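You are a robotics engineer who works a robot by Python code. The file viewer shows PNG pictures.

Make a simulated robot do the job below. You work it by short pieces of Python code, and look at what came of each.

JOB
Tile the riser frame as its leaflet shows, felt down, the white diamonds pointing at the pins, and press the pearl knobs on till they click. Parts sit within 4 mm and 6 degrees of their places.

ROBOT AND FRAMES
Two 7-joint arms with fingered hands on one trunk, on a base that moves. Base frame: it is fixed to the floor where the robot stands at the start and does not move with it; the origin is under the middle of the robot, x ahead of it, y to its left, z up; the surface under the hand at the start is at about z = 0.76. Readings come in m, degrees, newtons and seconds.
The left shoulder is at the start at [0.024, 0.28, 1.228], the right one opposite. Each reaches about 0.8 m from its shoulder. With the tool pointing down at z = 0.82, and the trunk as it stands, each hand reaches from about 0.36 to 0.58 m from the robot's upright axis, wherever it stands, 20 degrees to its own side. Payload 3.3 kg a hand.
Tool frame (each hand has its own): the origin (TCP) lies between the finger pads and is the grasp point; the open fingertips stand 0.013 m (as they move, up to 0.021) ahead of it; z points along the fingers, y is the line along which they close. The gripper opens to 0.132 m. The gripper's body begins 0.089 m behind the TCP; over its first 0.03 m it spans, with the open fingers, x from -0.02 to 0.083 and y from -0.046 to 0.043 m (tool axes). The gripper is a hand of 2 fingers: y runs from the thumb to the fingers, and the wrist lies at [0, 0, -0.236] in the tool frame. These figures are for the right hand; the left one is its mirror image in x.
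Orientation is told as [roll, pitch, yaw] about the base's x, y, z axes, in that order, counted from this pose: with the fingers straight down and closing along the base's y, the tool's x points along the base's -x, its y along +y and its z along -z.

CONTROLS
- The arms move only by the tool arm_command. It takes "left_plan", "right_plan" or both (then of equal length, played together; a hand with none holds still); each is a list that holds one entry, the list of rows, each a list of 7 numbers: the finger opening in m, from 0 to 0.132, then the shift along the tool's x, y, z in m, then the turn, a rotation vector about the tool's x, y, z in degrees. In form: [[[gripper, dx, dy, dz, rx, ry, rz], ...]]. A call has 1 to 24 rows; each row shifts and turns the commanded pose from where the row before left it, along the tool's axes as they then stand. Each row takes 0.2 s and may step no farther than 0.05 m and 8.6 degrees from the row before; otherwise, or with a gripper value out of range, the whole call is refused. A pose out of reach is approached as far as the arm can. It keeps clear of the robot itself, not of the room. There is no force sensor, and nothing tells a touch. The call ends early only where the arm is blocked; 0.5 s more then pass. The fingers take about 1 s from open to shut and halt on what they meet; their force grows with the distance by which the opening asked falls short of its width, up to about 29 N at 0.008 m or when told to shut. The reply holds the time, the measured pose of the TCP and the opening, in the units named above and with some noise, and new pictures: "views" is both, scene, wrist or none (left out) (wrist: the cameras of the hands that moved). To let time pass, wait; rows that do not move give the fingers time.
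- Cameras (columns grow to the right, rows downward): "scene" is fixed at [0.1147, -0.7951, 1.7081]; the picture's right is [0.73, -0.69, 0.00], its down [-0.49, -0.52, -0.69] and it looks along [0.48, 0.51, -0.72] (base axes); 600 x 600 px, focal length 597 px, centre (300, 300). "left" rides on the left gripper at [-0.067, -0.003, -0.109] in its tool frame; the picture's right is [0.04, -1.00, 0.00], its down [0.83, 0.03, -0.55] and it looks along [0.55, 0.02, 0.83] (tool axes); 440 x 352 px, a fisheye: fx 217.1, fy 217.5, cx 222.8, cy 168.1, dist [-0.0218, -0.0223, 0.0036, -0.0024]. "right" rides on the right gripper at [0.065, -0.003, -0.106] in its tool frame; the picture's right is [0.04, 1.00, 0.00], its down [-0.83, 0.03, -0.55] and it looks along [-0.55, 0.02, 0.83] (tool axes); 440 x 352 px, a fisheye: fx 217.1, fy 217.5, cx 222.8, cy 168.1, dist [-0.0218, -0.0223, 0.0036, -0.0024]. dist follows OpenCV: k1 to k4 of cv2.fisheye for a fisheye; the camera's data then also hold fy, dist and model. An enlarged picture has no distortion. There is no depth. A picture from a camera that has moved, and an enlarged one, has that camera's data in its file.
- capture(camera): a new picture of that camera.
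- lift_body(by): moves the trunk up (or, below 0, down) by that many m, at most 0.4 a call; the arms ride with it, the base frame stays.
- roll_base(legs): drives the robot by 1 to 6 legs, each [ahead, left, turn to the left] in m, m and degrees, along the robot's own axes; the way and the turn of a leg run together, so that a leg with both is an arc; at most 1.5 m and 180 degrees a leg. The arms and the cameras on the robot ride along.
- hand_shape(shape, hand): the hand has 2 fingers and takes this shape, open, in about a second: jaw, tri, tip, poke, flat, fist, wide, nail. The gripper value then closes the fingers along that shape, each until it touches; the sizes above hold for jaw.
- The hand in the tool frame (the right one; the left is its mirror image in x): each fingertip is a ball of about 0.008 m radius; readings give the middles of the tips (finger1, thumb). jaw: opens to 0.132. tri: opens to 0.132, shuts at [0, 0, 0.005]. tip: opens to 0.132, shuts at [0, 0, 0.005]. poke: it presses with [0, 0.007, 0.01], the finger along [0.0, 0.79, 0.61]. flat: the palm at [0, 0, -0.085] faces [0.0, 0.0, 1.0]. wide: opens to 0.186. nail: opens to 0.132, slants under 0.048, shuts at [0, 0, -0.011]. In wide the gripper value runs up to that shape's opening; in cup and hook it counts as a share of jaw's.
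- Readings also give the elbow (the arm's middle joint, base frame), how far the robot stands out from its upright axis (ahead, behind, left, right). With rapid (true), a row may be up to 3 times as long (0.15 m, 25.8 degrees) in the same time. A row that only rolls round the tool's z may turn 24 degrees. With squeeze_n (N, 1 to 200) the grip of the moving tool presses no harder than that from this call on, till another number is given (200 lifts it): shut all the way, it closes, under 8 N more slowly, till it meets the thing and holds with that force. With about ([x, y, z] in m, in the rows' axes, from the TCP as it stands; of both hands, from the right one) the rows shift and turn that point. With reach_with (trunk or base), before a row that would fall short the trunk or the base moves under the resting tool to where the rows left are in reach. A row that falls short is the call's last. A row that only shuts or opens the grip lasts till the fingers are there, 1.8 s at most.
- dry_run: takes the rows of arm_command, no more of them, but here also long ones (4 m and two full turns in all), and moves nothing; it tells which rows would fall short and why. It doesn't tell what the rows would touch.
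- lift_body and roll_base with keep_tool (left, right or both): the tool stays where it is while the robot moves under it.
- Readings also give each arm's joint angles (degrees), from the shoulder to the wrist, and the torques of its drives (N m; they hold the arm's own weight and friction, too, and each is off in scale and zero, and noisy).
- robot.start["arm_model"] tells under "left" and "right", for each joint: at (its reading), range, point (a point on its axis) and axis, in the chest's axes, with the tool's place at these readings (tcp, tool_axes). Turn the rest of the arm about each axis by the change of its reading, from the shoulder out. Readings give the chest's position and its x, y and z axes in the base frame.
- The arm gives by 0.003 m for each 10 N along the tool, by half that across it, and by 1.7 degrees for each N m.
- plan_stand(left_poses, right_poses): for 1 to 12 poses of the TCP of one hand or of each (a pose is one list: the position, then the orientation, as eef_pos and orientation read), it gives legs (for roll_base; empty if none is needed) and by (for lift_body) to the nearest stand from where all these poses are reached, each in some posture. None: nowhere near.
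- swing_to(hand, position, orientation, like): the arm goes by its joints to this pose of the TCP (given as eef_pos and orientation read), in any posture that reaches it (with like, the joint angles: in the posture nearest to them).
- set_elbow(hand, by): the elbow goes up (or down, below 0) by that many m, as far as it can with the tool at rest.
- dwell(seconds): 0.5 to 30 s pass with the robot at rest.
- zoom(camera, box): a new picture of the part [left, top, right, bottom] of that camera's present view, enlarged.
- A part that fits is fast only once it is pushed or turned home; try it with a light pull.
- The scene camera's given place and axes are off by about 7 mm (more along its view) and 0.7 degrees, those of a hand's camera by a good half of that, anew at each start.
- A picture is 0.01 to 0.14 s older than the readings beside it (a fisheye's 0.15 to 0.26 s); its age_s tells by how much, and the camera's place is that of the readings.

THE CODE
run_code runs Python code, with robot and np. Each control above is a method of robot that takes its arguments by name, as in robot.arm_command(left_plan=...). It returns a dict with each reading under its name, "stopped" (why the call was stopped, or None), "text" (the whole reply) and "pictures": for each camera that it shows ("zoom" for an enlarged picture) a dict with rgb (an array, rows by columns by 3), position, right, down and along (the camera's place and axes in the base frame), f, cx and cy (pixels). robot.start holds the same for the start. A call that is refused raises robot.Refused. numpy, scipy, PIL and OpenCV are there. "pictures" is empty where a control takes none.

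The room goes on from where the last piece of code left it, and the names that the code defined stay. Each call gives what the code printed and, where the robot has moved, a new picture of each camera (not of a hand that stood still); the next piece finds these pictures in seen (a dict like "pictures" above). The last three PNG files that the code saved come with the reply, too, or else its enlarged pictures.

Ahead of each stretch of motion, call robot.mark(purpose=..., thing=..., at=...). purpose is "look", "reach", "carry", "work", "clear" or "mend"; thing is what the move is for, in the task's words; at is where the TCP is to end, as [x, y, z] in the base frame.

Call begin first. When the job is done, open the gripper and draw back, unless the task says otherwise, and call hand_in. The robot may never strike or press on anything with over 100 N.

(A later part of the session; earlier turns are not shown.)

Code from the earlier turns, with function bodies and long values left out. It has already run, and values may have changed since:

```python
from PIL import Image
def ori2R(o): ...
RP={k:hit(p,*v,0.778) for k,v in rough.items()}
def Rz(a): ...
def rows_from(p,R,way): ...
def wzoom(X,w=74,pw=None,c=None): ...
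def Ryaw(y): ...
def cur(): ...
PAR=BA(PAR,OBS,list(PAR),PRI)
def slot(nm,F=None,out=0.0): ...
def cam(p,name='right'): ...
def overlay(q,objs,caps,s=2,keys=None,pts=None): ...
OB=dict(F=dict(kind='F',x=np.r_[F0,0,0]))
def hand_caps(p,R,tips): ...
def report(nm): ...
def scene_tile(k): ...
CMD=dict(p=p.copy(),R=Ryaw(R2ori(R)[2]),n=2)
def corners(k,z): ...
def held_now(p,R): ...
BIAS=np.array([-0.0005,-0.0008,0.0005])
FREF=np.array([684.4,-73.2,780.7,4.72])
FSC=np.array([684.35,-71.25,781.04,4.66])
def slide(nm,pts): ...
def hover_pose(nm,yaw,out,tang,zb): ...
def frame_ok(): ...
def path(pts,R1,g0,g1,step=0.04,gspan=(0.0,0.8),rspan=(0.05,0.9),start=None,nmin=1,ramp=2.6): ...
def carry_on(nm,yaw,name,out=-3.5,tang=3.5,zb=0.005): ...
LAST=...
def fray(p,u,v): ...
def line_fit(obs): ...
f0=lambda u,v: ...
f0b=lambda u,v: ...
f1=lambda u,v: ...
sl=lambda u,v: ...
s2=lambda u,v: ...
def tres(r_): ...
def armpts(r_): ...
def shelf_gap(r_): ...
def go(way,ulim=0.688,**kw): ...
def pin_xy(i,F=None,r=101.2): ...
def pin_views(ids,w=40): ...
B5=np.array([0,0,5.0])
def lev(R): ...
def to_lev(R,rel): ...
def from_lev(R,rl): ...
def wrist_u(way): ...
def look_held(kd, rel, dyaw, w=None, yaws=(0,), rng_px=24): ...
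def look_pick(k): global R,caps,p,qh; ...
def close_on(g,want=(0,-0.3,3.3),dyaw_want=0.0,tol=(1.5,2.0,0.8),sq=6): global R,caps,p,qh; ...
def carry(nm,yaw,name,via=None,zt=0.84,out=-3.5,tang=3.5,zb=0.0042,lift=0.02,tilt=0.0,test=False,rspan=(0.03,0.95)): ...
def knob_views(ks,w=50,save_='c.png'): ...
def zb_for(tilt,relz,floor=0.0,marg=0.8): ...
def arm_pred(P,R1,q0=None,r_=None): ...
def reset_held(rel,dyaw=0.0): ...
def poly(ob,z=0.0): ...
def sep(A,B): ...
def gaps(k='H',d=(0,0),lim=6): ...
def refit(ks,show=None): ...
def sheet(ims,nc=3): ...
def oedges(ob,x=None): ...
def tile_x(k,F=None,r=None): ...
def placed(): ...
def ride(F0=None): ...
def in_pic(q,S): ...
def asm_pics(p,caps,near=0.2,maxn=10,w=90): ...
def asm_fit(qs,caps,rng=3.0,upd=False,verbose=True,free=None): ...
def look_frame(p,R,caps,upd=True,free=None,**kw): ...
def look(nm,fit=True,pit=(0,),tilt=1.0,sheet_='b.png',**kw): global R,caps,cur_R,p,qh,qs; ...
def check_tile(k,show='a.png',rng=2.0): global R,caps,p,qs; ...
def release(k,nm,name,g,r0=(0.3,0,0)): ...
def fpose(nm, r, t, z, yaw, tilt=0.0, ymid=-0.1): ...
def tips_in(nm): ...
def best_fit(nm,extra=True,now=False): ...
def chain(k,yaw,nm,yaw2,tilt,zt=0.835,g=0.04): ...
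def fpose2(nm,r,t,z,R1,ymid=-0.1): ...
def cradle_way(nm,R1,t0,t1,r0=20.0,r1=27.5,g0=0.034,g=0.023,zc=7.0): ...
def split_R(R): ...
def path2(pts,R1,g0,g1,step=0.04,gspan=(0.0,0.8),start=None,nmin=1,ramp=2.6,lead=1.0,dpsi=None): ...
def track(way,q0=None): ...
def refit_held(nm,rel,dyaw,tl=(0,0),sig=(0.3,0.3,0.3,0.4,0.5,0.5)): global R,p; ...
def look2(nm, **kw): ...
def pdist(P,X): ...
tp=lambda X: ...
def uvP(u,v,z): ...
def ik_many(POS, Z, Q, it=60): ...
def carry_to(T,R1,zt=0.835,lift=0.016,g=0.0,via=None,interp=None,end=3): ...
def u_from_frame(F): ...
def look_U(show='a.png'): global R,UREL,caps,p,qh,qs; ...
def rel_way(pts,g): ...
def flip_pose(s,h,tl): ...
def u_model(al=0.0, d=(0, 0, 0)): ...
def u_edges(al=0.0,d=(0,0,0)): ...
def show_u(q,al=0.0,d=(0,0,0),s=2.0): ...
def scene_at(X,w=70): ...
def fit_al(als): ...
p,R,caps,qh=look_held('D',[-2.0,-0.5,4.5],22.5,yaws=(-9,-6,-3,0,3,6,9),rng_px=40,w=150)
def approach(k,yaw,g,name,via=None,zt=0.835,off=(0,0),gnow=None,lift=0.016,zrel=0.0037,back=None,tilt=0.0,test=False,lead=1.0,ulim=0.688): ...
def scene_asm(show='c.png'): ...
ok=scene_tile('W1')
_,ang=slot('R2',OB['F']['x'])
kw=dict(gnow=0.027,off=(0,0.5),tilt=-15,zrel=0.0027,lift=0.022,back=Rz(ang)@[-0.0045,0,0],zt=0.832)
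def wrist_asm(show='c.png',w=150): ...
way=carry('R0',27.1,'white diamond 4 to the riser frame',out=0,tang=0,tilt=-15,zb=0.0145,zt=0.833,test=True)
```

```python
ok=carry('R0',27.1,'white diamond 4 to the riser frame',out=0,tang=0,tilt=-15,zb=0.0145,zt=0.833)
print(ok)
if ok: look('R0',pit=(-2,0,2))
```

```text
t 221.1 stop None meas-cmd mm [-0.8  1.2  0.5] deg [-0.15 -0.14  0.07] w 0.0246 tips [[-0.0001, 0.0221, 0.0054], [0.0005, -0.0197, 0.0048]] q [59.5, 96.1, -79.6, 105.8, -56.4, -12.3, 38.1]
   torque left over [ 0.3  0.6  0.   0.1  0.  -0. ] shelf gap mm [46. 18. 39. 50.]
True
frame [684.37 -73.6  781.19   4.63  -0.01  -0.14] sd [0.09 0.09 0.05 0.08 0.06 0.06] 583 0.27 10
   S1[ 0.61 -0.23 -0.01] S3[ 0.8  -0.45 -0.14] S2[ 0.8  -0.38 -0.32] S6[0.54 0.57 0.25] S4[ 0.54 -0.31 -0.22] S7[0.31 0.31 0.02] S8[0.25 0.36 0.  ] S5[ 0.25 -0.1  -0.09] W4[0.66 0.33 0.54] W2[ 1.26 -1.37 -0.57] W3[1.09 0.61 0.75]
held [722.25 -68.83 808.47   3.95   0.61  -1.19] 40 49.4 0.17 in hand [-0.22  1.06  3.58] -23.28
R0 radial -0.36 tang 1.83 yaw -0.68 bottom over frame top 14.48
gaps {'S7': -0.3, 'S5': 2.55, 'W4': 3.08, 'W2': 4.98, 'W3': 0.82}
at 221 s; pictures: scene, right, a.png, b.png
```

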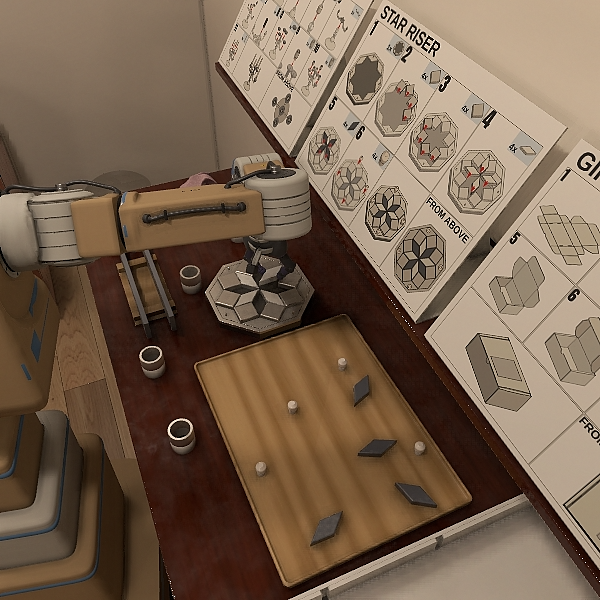

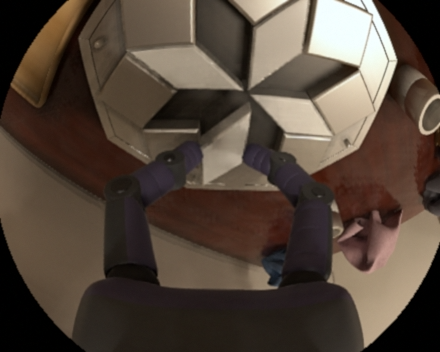

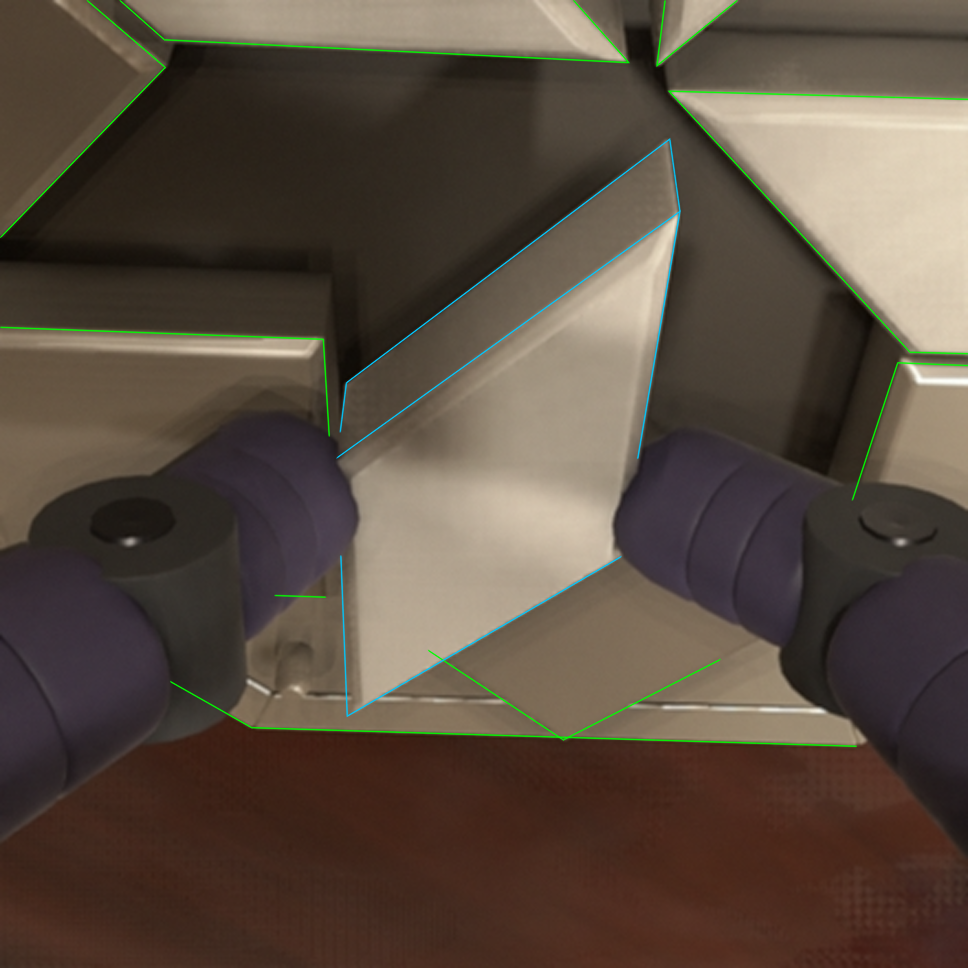

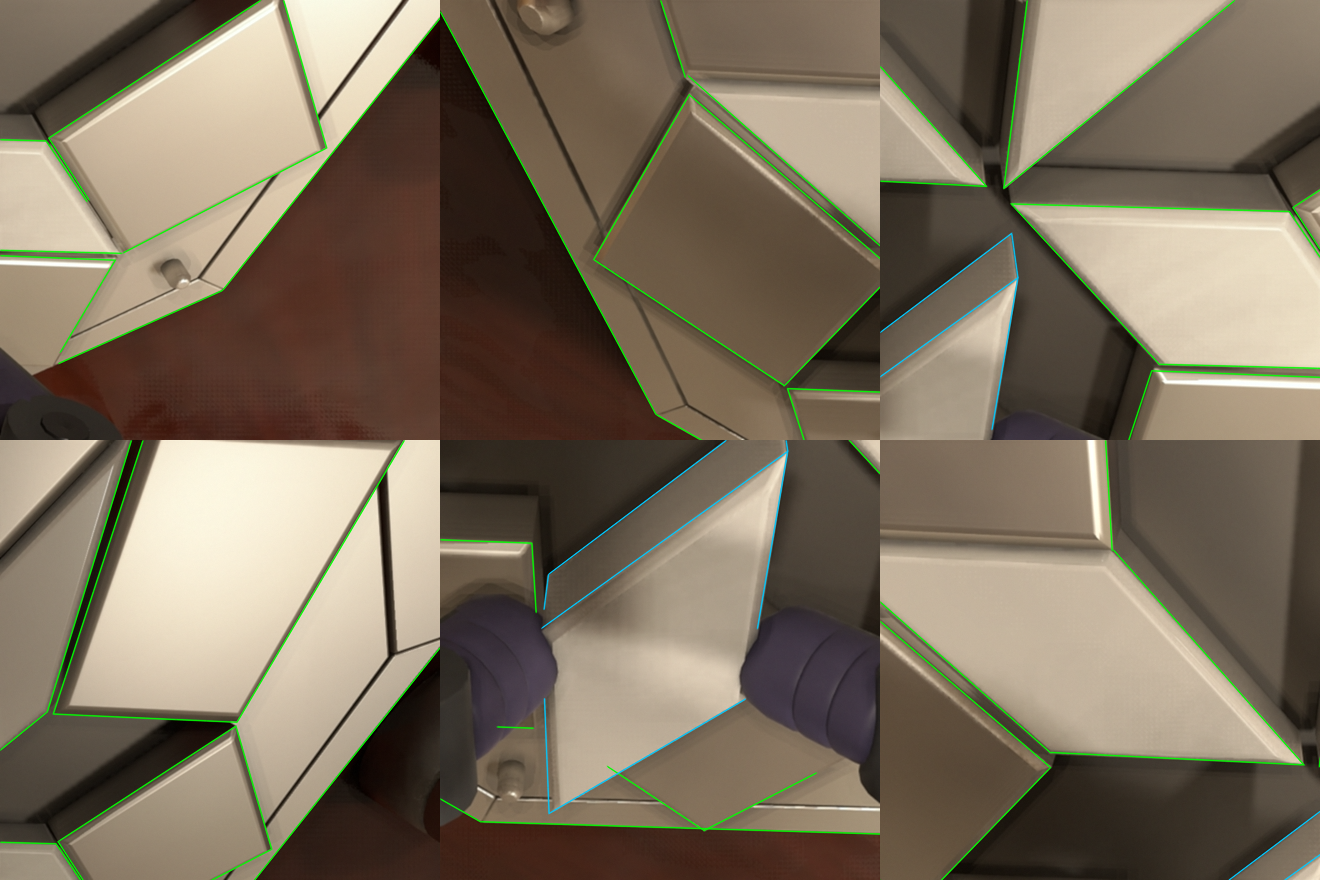

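```python
print(best_fit('R0'))
zb=zb_for(15,3.58,floor=8.7,marg=0.2);print(zb)
robot.mark(purpose='carry',thing='white diamond 4 to the riser frame',at=[0.7225,-0.0705,0.803])
ok=go(slide('R0',[(0.1,0.2,12.5),(0.1,0.1,10.0),(0.1,0.1,zb)]))
if ok: look2('R0')
```

```text
(array([-1.02,  0.34, -0.58]), {'S7': 1.31, 'S5': 1.44, 'W4': 1.31, 'W3': 1.44})
8.152617037732366
t 222.2 stop None meas-cmd mm [ 0.8 -0.7 -0.6] deg [-0.2   0.07 -0.23] w 0.0246 tips [[-0.0001, 0.0221, 0.0054], [0.0005, -0.0197, 0.0048]] q [58.7, 95.8, -80.5, 104.7, -54.6, -12.1, 36.7]
   torque left over [ 0.4 -0.6  0.3 -0.2 -0.1 -0.1] shelf gap mm [47. 14. 36. 50.]
frame [684.96 -74.49 780.53   4.49   0.01  -0.06] sd [0.1  0.09 0.06 0.08 0.06 0.06] 561 0.27 10
   S1[ 0.59 -0.21 -0.01] S2[ 0.8  -0.38 -0.27] S6[0.49 0.59 0.2 ] S4[ 0.69 -0.3  -0.31] S7[0.09 0.41 0.03] S8[0.34 0.26 0.11] S5[ 0.27 -0.1  -0.1 ] W4[0.66 0.34 0.55] W2[ 1.29 -1.34 -0.57] W3[1.02 0.55 0.63]
R0 radial 0.70 tang -0.45 yaw -0.16 bottom over frame top 7.92
gaps {'S7': 1.35, 'S5': 0.39, 'W4': 1.74, 'W2': 3.36, 'W3': 3.04}
held [724.1  -71.86 801.14   4.6    0.58  -0.69] 42 0.14 in hand [-0.26  1.19  3.68] -23.0
R0 radial 0.62 tang -0.31 yaw 0.11 bottom over frame top 7.81
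gaps {'S7': 1.22, 'S5': 0.57, 'W4': 1.75, 'W2': 3.27, 'W3': 3.05}
at 222 s; pictures: scene, right, a.png
```

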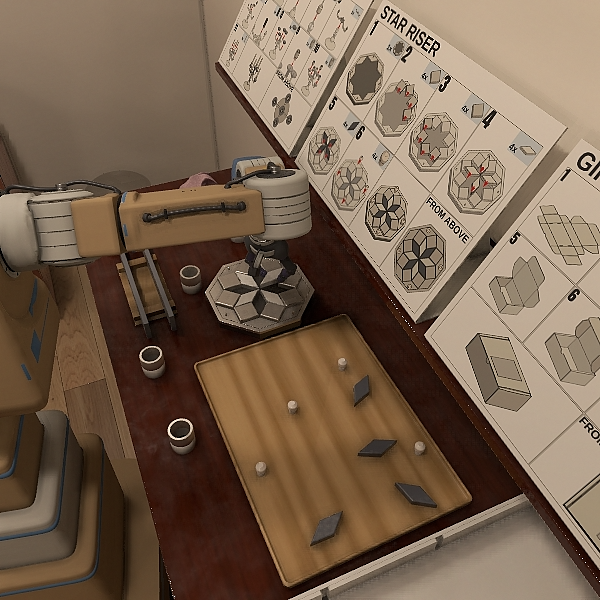

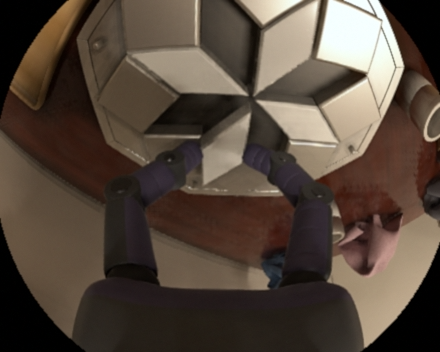

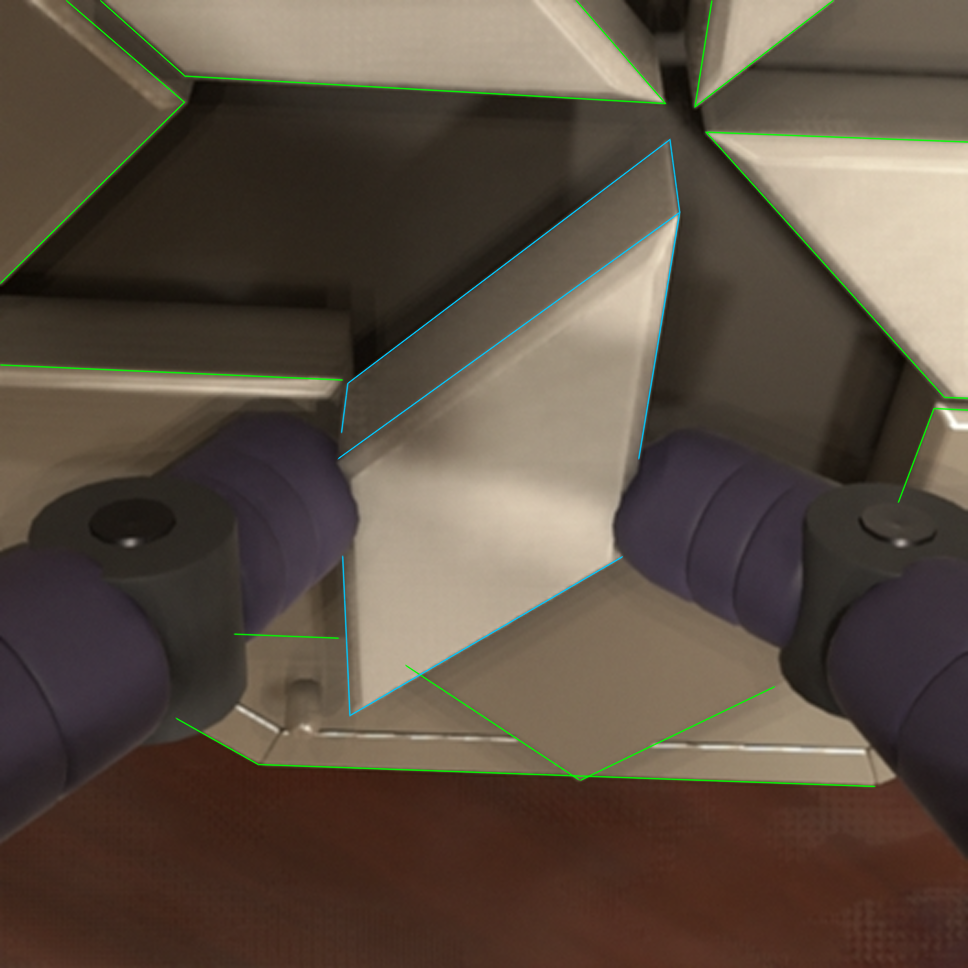

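```python
release('W1','R0','white diamond 4',0.034)
print(best_fit('R1'),best_fit('R7'))
```

```text
grip t 223.2 None w 0.0325 [[-0.0002, 0.0252, 0.0055], [-0.0003, -0.025, 0.0044]]
frame [684.9  -74.55 780.55   4.51  -0.    -0.03] sd [0.09 0.09 0.05 0.07 0.06 0.05] 602 0.27 10
   S1[ 0.59 -0.23 -0.  ] S3[ 0.77 -0.47 -0.15] S2[ 0.88 -0.43 -0.16] S6[0.5  0.58 0.17] S4[ 0.6  -0.34 -0.29] S7[ 0.11  0.52 -0.01] S8[0.43 0.37 0.11] S5[ 0.38 -0.3  -0.  ] W4[0.75 0.38 0.55] W2[ 1.23 -1.36 -0.62] W3[1.02 0.59 0.67]
W1 R0 radial -0.13 tang -0.00 yaw -0.62 top over frame 8.73 tilt 0.0 -0.0 30 0.11
gaps {'S7': 1.31, 'S5': 1.02, 'W4': 1.51, 'W2': 3.3, 'W3': 2.03}
(array([ 0.  ,  0.31, -0.26]), {'S4': 0.87, 'S7': 0.9, 'W4': 1.85, 'W3': 0.9, 'W1': 0.87}) (array([-0.67, -0.34,  0.02]), {'S8': 0.8, 'S5': 1.51, 'W4': 1.44, 'W2': 1.61, 'W3': 2.48, 'W1': 0.8})
at 223 s; pictures: scene, right, a.png
```

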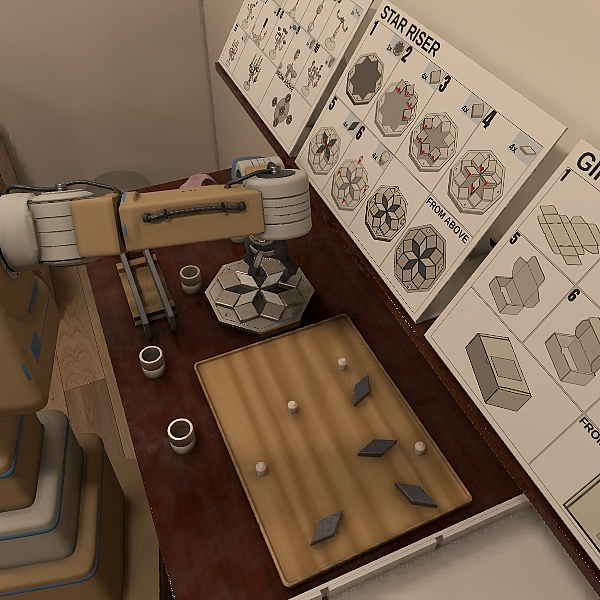

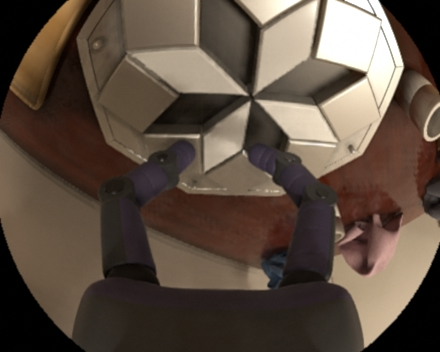

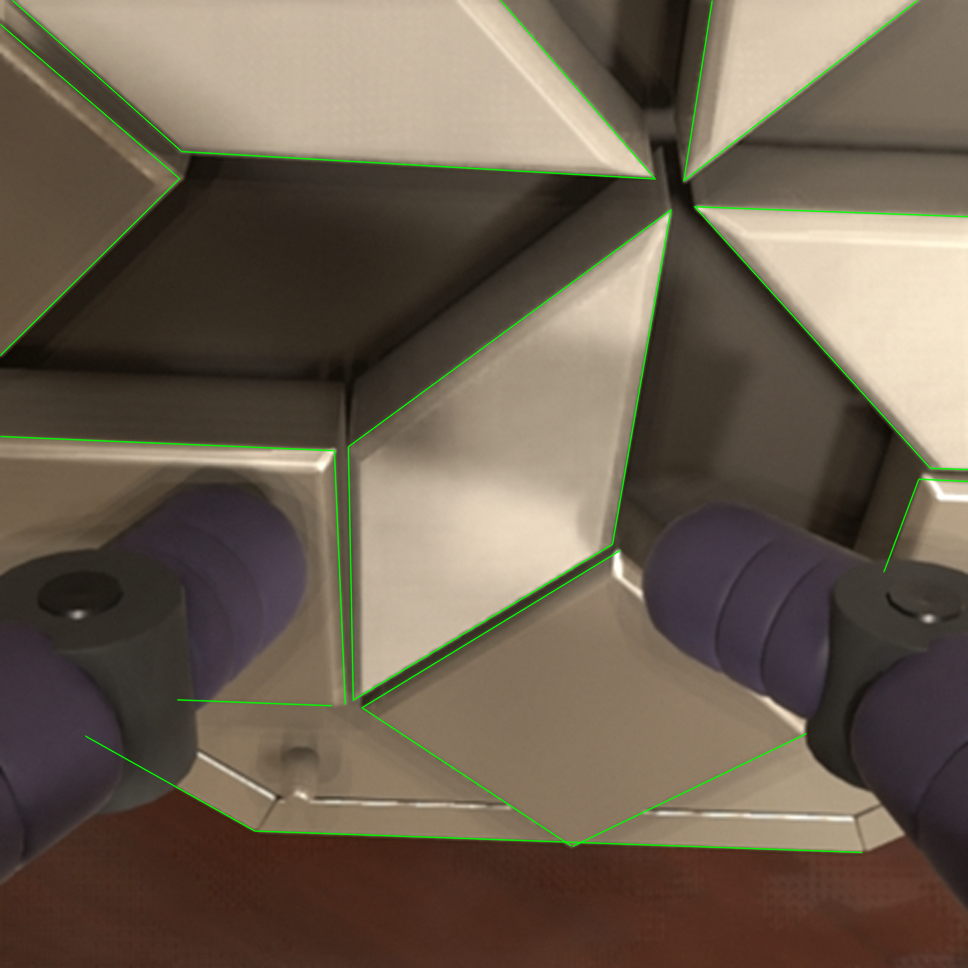

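```python
for k in ('D1','D2','D3','D4','K1','K2','K3','K4'): print(k,RP[k].round(4),PAR.get(k))
for nm in ('R1','R3','R5','R7'): print(nm,best_fit(nm))
```

```text
D1 [ 0.6609 -0.3969  0.779 ] [ 660.9158 -396.9253   22.9801]
D2 [ 0.5908 -0.4999  0.779 ] [ 590.8203 -499.9442  157.1068]
D3 [ 0.5729 -0.6017  0.779 ] [ 572.8616 -601.6536  105.5721]
D4 [ 0.4258 -0.5417  0.779 ] [ 425.8216 -541.7036    2.8011]
K1 [ 0.6721 -0.3341  0.793 ] None
K2 [ 0.5338 -0.342   0.793 ] None
K3 [ 0.4117 -0.3977  0.793 ] None
K4 [ 0.6388 -0.5531  0.793 ] None
R1 (array([ 0.  ,  0.31, -0.26]), {'S4': 0.87, 'S7': 0.9, 'W4': 1.85, 'W3': 0.9, 'W1': 0.87})
R3 (array([0.09, 0.18, 0.08]), {'S1': 0.85, 'S6': 0.99, 'W4': 0.99, 'W3': 0.85, 'W1': 1.65})
R5 (array([ 1.3 , -0.31, -0.15]), {'S3': 0.91, 'S2': 0.94, 'W4': 0.94, 'W2': 0.91})
R7 (array([-0.67, -0.34,  0.02]), {'S8': 0.8, 'S5': 1.51, 'W4': 1.44, 'W2': 1.61, 'W3': 2.48, 'W1': 0.8})
at 223 s; pictures: none, as the robot has not moved
```

```python
print(scene_tile('D1'))
for tl in (-20,-22,-24):
    print(tl);chain('D1',0.5,'R1',27.1,tl)
    way=approach('D1',0.5,0.039,'dark diamond 1',gnow=0.034,zrel=0.0027,off=(-0.3,0.5),tilt=tl,test=True,zt=0.84);track(way)
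# finger positions vs K1
R1=ori2R([0,-22,0.5]);T=way[-1][1]
for y in (0.028,0.045,0.05): print(y,(T+R1@[0,y,0.005 if y<0.03 else -0.017]).round(4), np.linalg.norm((T+R1@[0,y,0.005 if y<0.03 else -0.017]-RP['K1'])[:2]).round(4))
print(np.array([w[1] for w in way]).round(3))
```

```text
scene D1 shift [-0.11 -0.06 -0.09] 52 0.2
True
-20
every row is in reach
17 0.678 every row is in reach
least shelf gaps [23. 12. 35. 50.] at rows [8 0 0 0] end [  80.3  135.2 -125.    93.   -27.2    0.7   15.5] [ 59.  23.  77. 165.]
-22
every row is in reach
17 0.671 every row is in reach
least shelf gaps [29. 12. 35. 50.] at rows [7 0 0 0] end [  81.7  137.1 -125.8   94.2  -25.6   -0.9   13.9] [ 65.  32.  84. 172.]
-24
every row is in reach
17 0.665 every row is in reach
least shelf gaps [34. 12. 35. 50.] at rows [5 0 0 0] end [  82.8  138.8 -126.8   95.3  -23.6   -2.2   12.5] [ 72.  41.  92. 180.]
0.028 [ 0.6597 -0.3694  0.7771] 0.0375
0.045 [ 0.6513 -0.3525  0.7975] 0.0278
0.05 [ 0.6513 -0.3475  0.7975] 0.0247
[[ 0.723 -0.073  0.812]
 [ 0.723 -0.073  0.821]
 [ 0.72  -0.086  0.826]
 [ 0.714 -0.116  0.833]
 [ 0.706 -0.157  0.837]
 [ 0.698 -0.199  0.839]
 [ 0.689 -0.24   0.84 ]
 [ 0.681 -0.282  0.839]
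 [ 0.673 -0.323  0.835]
 [ 0.665 -0.364  0.829]
 [ 0.66  -0.389  0.811]
 [ 0.658 -0.397  0.8  ]
 [ 0.658 -0.397  0.791]
 [ 0.658 -0.397  0.784]
 [ 0.658 -0.397  0.782]
 [ 0.658 -0.397  0.782]
 [ 0.658 -0.397  0.782]]
at 223 s; pictures: scene, 2166_zoom.png
```

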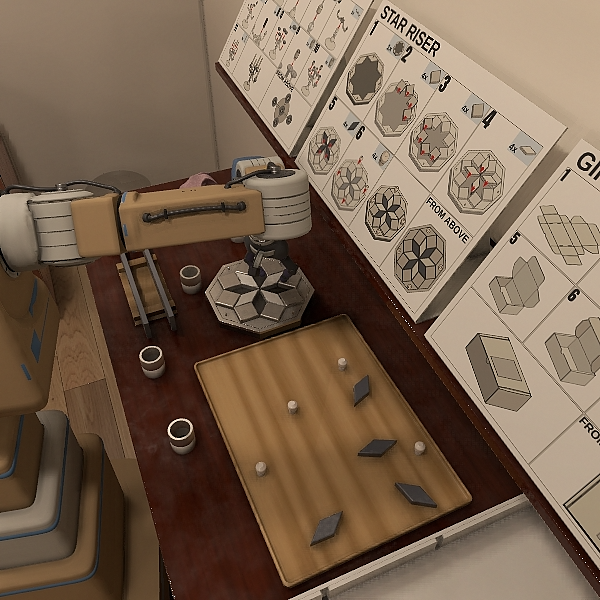

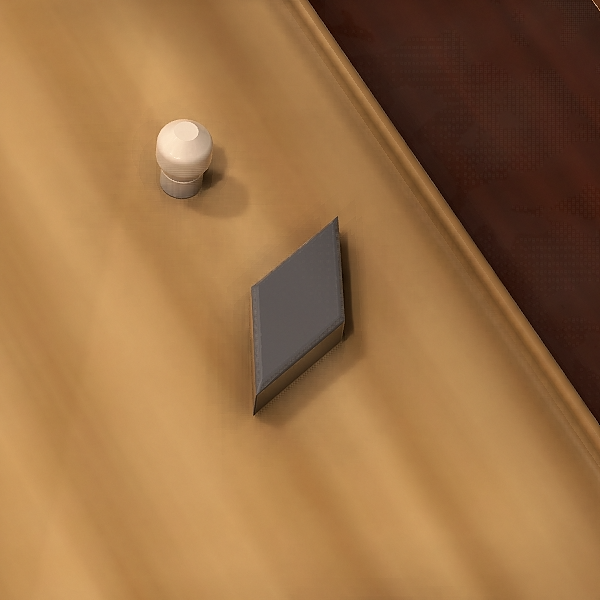

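```python
ok=approach('D1',0.5,0.039,'dark diamond 1',gnow=0.034,zrel=0.0029,off=(-0.3,0.5),tilt=-21,zt=0.84)
print(ok)
if ok: look_pick('D1')
```

```text
t 226.7 stop None meas-cmd mm [ 0.3 -0.1  0.6] deg [-0.04  0.21  0.14] w 0.0374 tips [[0.0004, 0.027, 0.0066], [0.0001, -0.0281, 0.0056]] q [78.0, 135.4, -125.8, 94.8, -23.9, 0.4, 16.6]
   torque left over [ 0.2 -1.   0.  -0.4 -0.   0. ] shelf gap mm [ 60.  28.  81. 166.]
True
held [ 660.1  -398.81  778.39   23.23    0.16    0.33] sd [0.38 0.06 0.35 0.2  0.33 0.35] 46 0.17 in hand [ 0.32 -1.27  4.57] 22.58
at 227 s; pictures: scene, right, a.png
```

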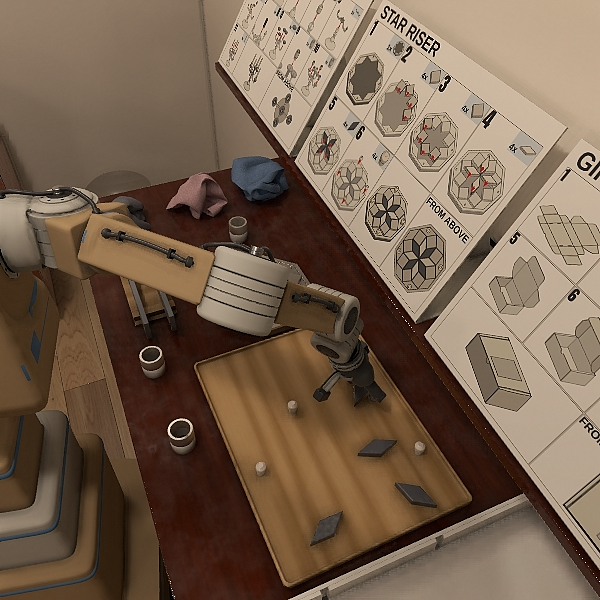

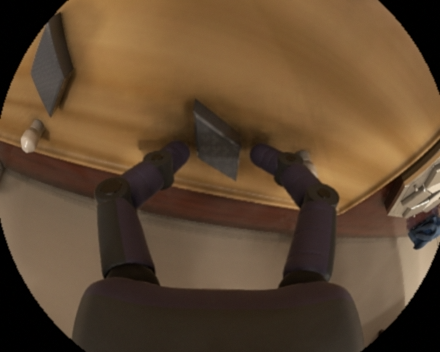

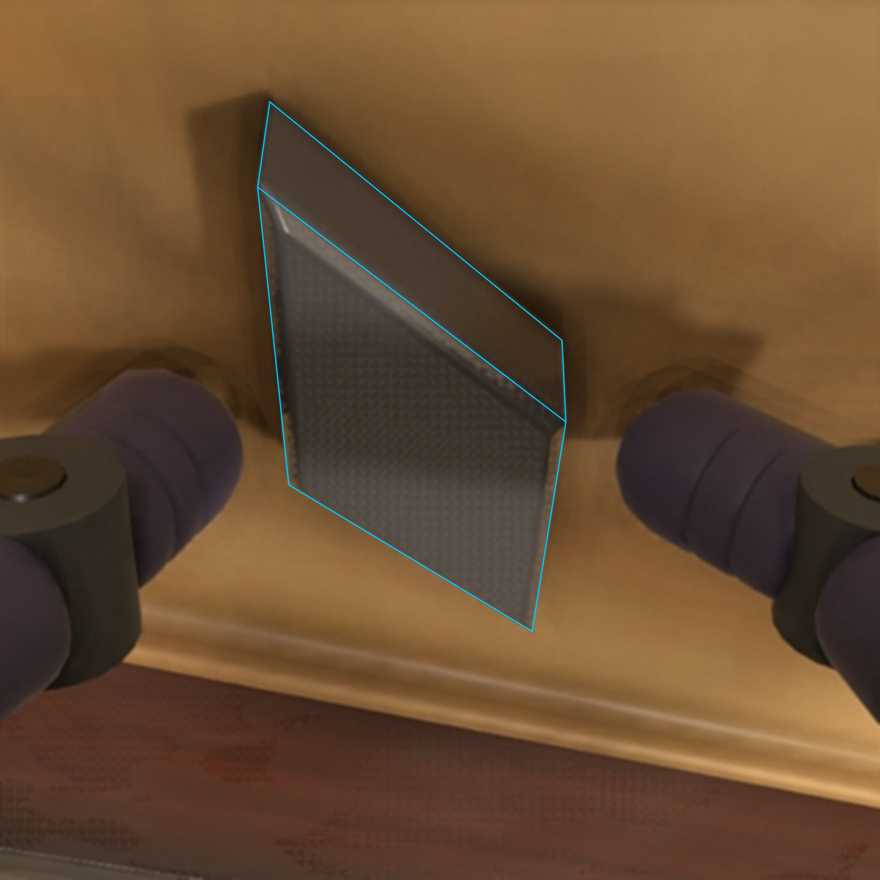

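```python
ok=close_on(0.039,want=(0,-0.3,3.6),dyaw_want=22.5)
print(ok)
way=carry('R1',27.1,'dark diamond 1 to the riser frame',out=0,tang=0.3,tilt=-21,zb=0.0145,zt=0.838,test=True);track(way)
print(np.array([w[1] for w in way]).round(3))
```

```text
t 227.4 stop None meas-cmd mm [-0.  -0.   0.4] deg [0.03 0.15 0.06] w 0.0374 tips [[0.0004, 0.027, 0.0066], [0.0001, -0.0281, 0.0056]] q [78.1, 135.4, -126.0, 94.4, -23.8, 0.6, 16.5]
   torque left over [ 0.7 -0.4 -0.4 -0.1  0.  -0.1] shelf gap mm [ 60.  28.  81. 166.]
grip t 228.5 None w 0.0238 [[0.0, 0.0213, 0.0049], [0.0005, -0.0192, 0.005]]
held [ 660.42 -398.7   779.11   23.31    0.17    0.17] sd [0.46 0.08 0.41 0.23 0.39 0.37] 35 0.17 in hand [0.45 0.06 2.44] 22.63
True
17 [0.674 0.674 0.673 0.67  0.664 0.657 0.651 0.646 0.64  0.634 0.629 0.626 0.624 0.624 0.624 0.624 0.624] every row is in reach
right fingertips at the last pose, as now bent (base frame): [[0.701, -0.025, 0.806], [0.719, -0.061, 0.806]]
least shelf gaps [33. 27. 54. 48.] at rows [ 3  0 14 14] end [ 63.2  95.  -86.3 112.7 -50.8 -22.   42.6] [82. 43. 54. 48.]
[[ 0.658 -0.398  0.788]
 [ 0.658 -0.398  0.801]
 [ 0.659 -0.39   0.812]
 [ 0.663 -0.366  0.828]
 [ 0.668 -0.326  0.833]
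 [ 0.674 -0.286  0.836]
 [ 0.68  -0.246  0.838]
 [ 0.685 -0.206  0.838]
 [ 0.691 -0.166  0.837]
 [ 0.697 -0.126  0.836]
 [ 0.702 -0.086  0.833]
 [ 0.706 -0.057  0.83 ]
 [ 0.708 -0.044  0.825]
 [ 0.708 -0.044  0.816]
 [ 0.708 -0.044  0.81 ]
 [ 0.708 -0.044  0.81 ]
 [ 0.708 -0.044  0.81 ]]
at 229 s; pictures: scene, right, b.png
```

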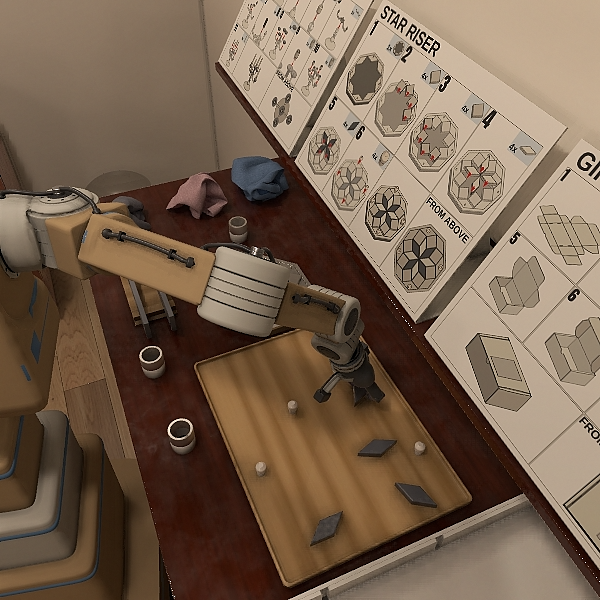

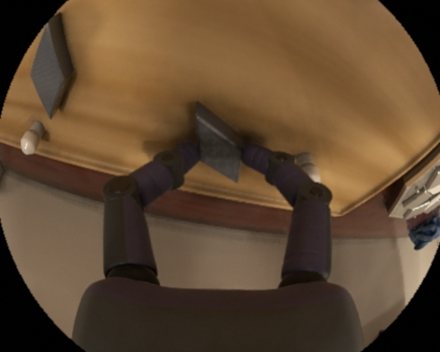

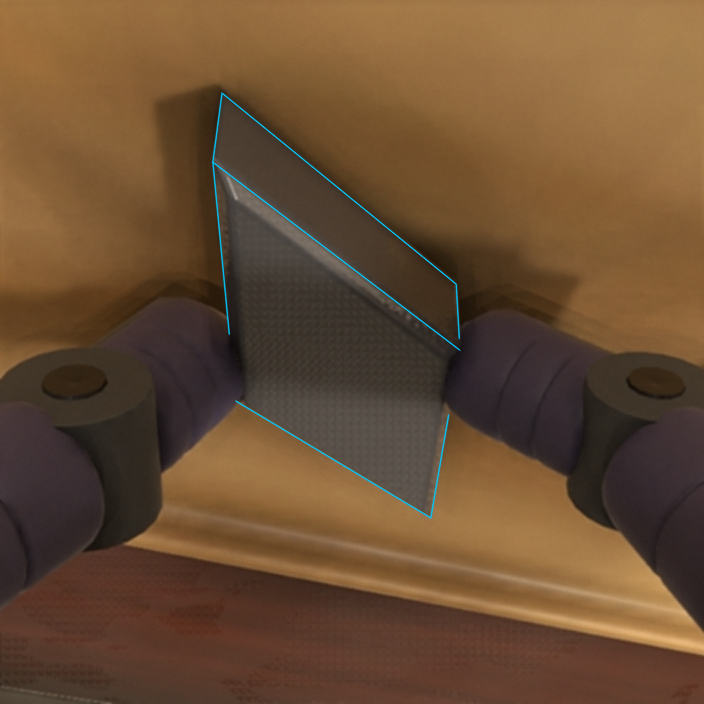

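```python
ok=carry('R1',27.1,'dark diamond 1 to the riser frame',out=0,tang=0.3,tilt=-21,zb=0.0140,zt=0.838)
print(ok)
if ok: look('R1',pit=(-2,0,2))
```

```text
t 232.0 stop None meas-cmd mm [0.8 0.8 0.6] deg [ 0.25 -0.16  0.02] w 0.0243 tips [[0.0, 0.0213, 0.0049], [0.0005, -0.0192, 0.005]] q [61.7, 95.9, -85.4, 114.0, -49.9, -22.4, 42.9]
   torque left over [ 0.3  0.3  0.1  0.   0.  -0. ] shelf gap mm [82. 44. 55. 48.]
True
frame [685.27 -72.97 781.75   4.65   0.    -0.16] sd [0.09 0.09 0.05 0.08 0.05 0.06] 595 0.23 10
   S1[ 0.67 -0.17  0.06] S3[ 0.76 -0.5  -0.11] S2[ 0.84 -0.5  -0.22] S6[0.55 0.73 0.12] S4[ 0.42 -0.47 -0.16] S7[0.28 0.37 0.02] S8[ 0.02  0.16 -0.01] S5[ 0.17 -0.23  0.03] W4[0.63 0.36 0.58] W2[ 1.35 -1.25 -0.4 ] W3[1.02 0.51 0.51] W1[-0.29  0.02 -0.6 ]
held [709.15 -42.97 808.41  49.48  -1.13  -0.8 ] 46 56.1 0.16 in hand [1.36 0.17 2.09] 22.41
R1 radial -0.26 tang 0.97 yaw -0.17 bottom over frame top 13.86
gaps {'S4': 0.11, 'S7': 1.68, 'W4': 1.85, 'W2': 3.22, 'W3': 0.34, 'W1': 1.24}
at 232 s; pictures: scene, right, a.png, b.png
```

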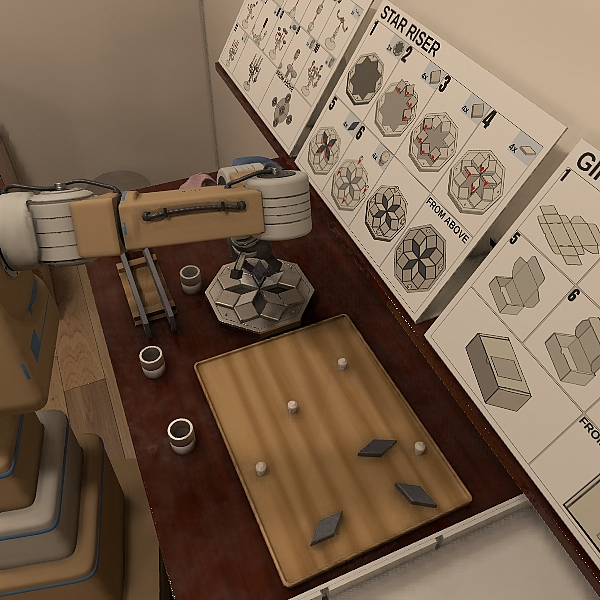

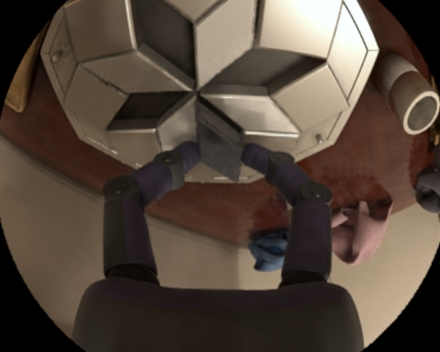

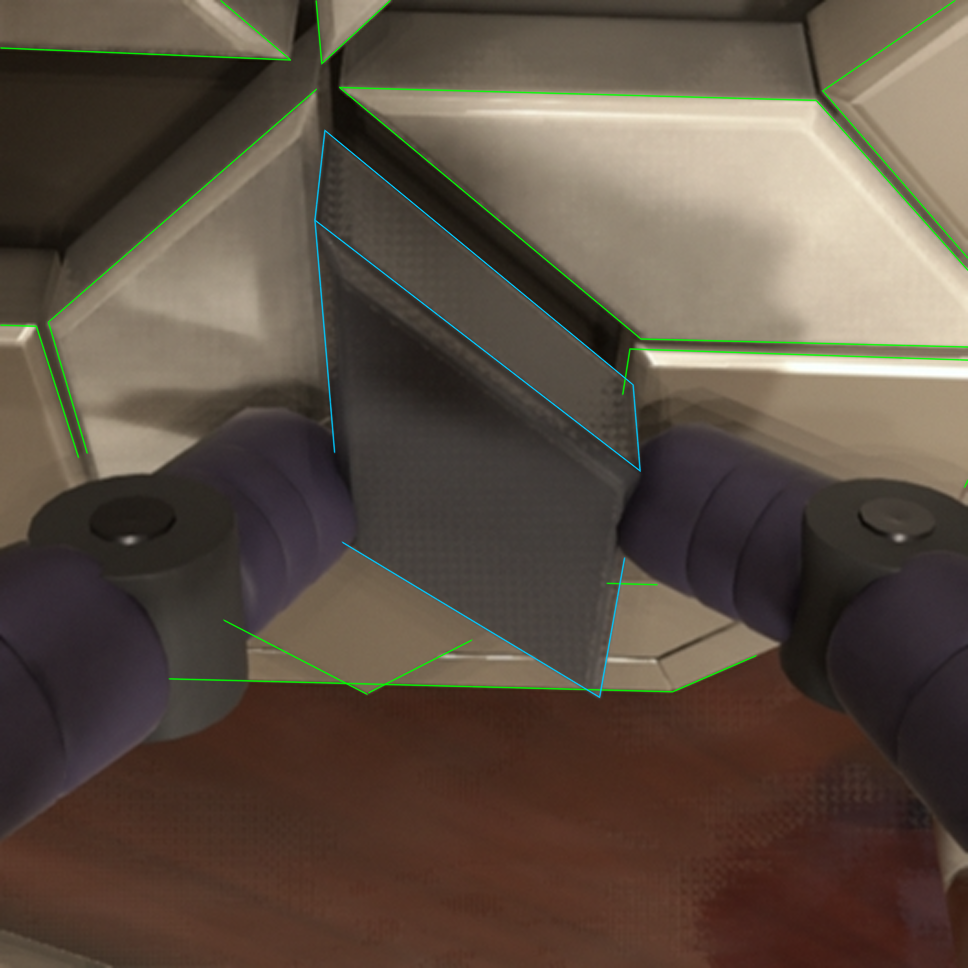

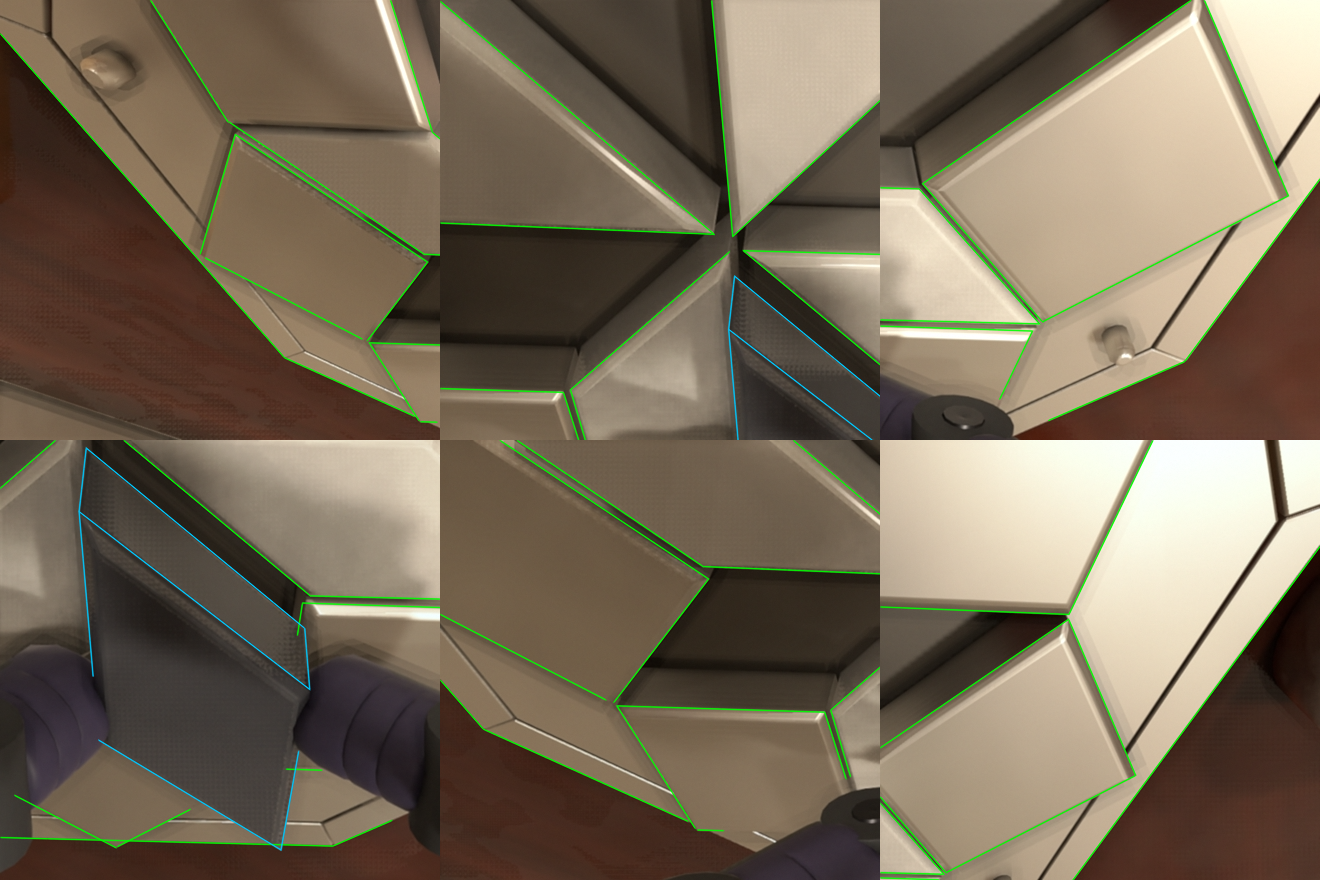

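```python
h=OB['H'];x_a=h['x'].copy()
relp=np.array([0.45,0.06,2.44]);relm=(relp+h['rel'])/2
h['x'][:3]=p*1000+R@from_lev(R,relm);h['x'][4:]*=0.5;held_now(p,R);h['rel']=relm;report('R1');print(gaps())
bf=best_fit('R1');print(bf)
zb=zb_for(21,relm[2],floor=8.7,marg=0.0);print(zb)
robot.mark(purpose='carry',thing='dark diamond 1 to the riser frame',at=[0.709,-0.044,0.805])
r_,t_=bf[0][:2]
ok=go(slide('R1',[(r_,t_,12.0),(r_,t_,zb+0.2)]))
if ok: look2('R1')
```

```text
R1 radial 0.05 tang 0.87 yaw -0.17 bottom over frame top 13.68
{'S4': 0.08, 'S7': 1.46, 'W4': 2.09, 'W2': 3.25, 'W3': 0.55, 'W1': 1.27}
(array([-0.05,  0.32, -0.23]), {'S4': 0.81, 'S7': 0.93, 'W4': 1.81, 'W3': 0.93, 'W1': 0.81})
9.562384129218277
t 232.9 stop None meas-cmd mm [-0.4  0.2 -0.5] deg [ 0.26 -0.11 -0.24] w 0.0243 tips [[0.0, 0.0213, 0.0049], [0.0005, -0.0192, 0.005]] q [61.2, 95.6, -85.9, 113.5, -48.8, -22.5, 42.4]
   torque left over [ 0.4  0.3  0.3  0.1 -0.  -0.1] shelf gap mm [83. 43. 54. 48.]
frame [684.27 -72.86 780.93   4.58   0.04  -0.15] sd [0.09 0.09 0.05 0.08 0.05 0.06] 559 0.23 10
   S1[ 0.69 -0.12  0.14] S3[ 0.77 -0.48 -0.09] S2[ 0.82 -0.51 -0.22] S6[0.5  0.72 0.08] S4[ 0.34 -0.52 -0.08] S8[ 0.02  0.11 -0.05] S5[ 0.16 -0.19 -0.02] W4[0.64 0.38 0.61] W2[ 1.45 -1.23 -0.45] W3[1.03 0.51 0.5 ] W1[-0.25 -0.03 -0.61]
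R1 radial -0.22 tang 0.01 yaw -0.20 bottom over frame top 9.77
gaps {'S4': 0.83, 'S7': 0.73, 'W4': 1.86, 'W2': 2.62, 'W3': 1.22, 'W1': 0.46}
held [708.86 -43.58 803.48  49.49  -1.17  -1.13] 43 0.11 in hand [1.16 0.16 2.29] 22.53
R1 radial -0.27 tang 0.01 yaw -0.09 bottom over frame top 9.75
gaps {'S4': 0.87, 'S7': 0.82, 'W4': 1.92, 'W2': 2.61, 'W3': 1.27, 'W1': 0.37}
at 233 s; pictures: scene, right, a.png
```

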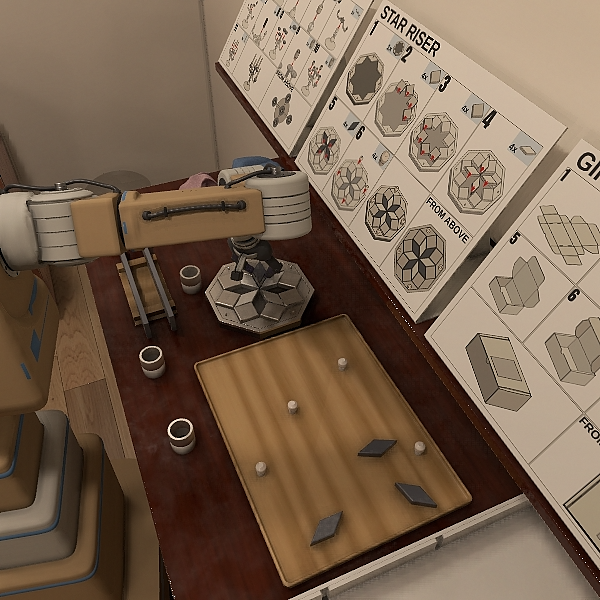

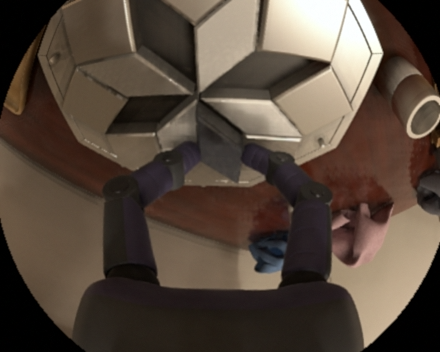

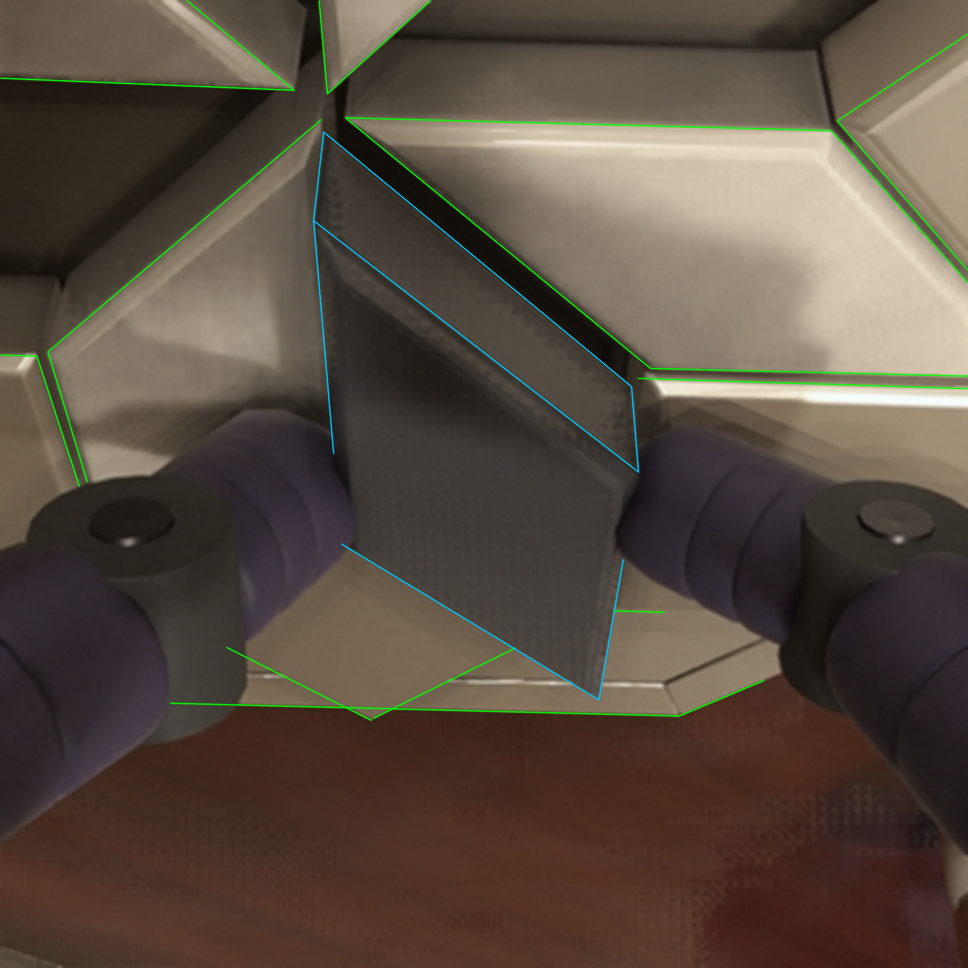

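```python
release('D1','R1','dark diamond 1',0.034,r0=(0,0.3,0))
```

```text
grip t 233.9 None w 0.0321 [[-0.0005, 0.0263, 0.0053], [-0.0006, -0.0241, 0.0051]]
frame [684.4  -72.99 780.88   4.54  -0.01  -0.1 ] sd [0.1  0.11 0.06 0.08 0.05 0.06] 582 0.23 10
   S1[ 0.63 -0.1   0.  ] S2[ 0.82 -0.47 -0.21] S6[0.48 0.8  0.12] S4[ 0.37 -0.5  -0.1 ] S7[0.54 0.21 0.14] S8[ 0.04  0.1  -0.03] S5[ 0.13 -0.27  0.04] W4[0.68 0.44 0.63] W2[ 1.43 -1.28 -0.35] W3[1.24 0.64 0.16] W1[-0.06 -0.16 -0.32]
D1 R1 radial -1.40 tang -1.42 yaw -1.18 top over frame 8.74 tilt -0.0 0.0 14 0.57
gaps {'S4': 2.58, 'S7': -0.44, 'W4': 2.15, 'W2': 1.95, 'W3': 1.95, 'W1': -0.96}
at 234 s; pictures: scene, right, a.png
```

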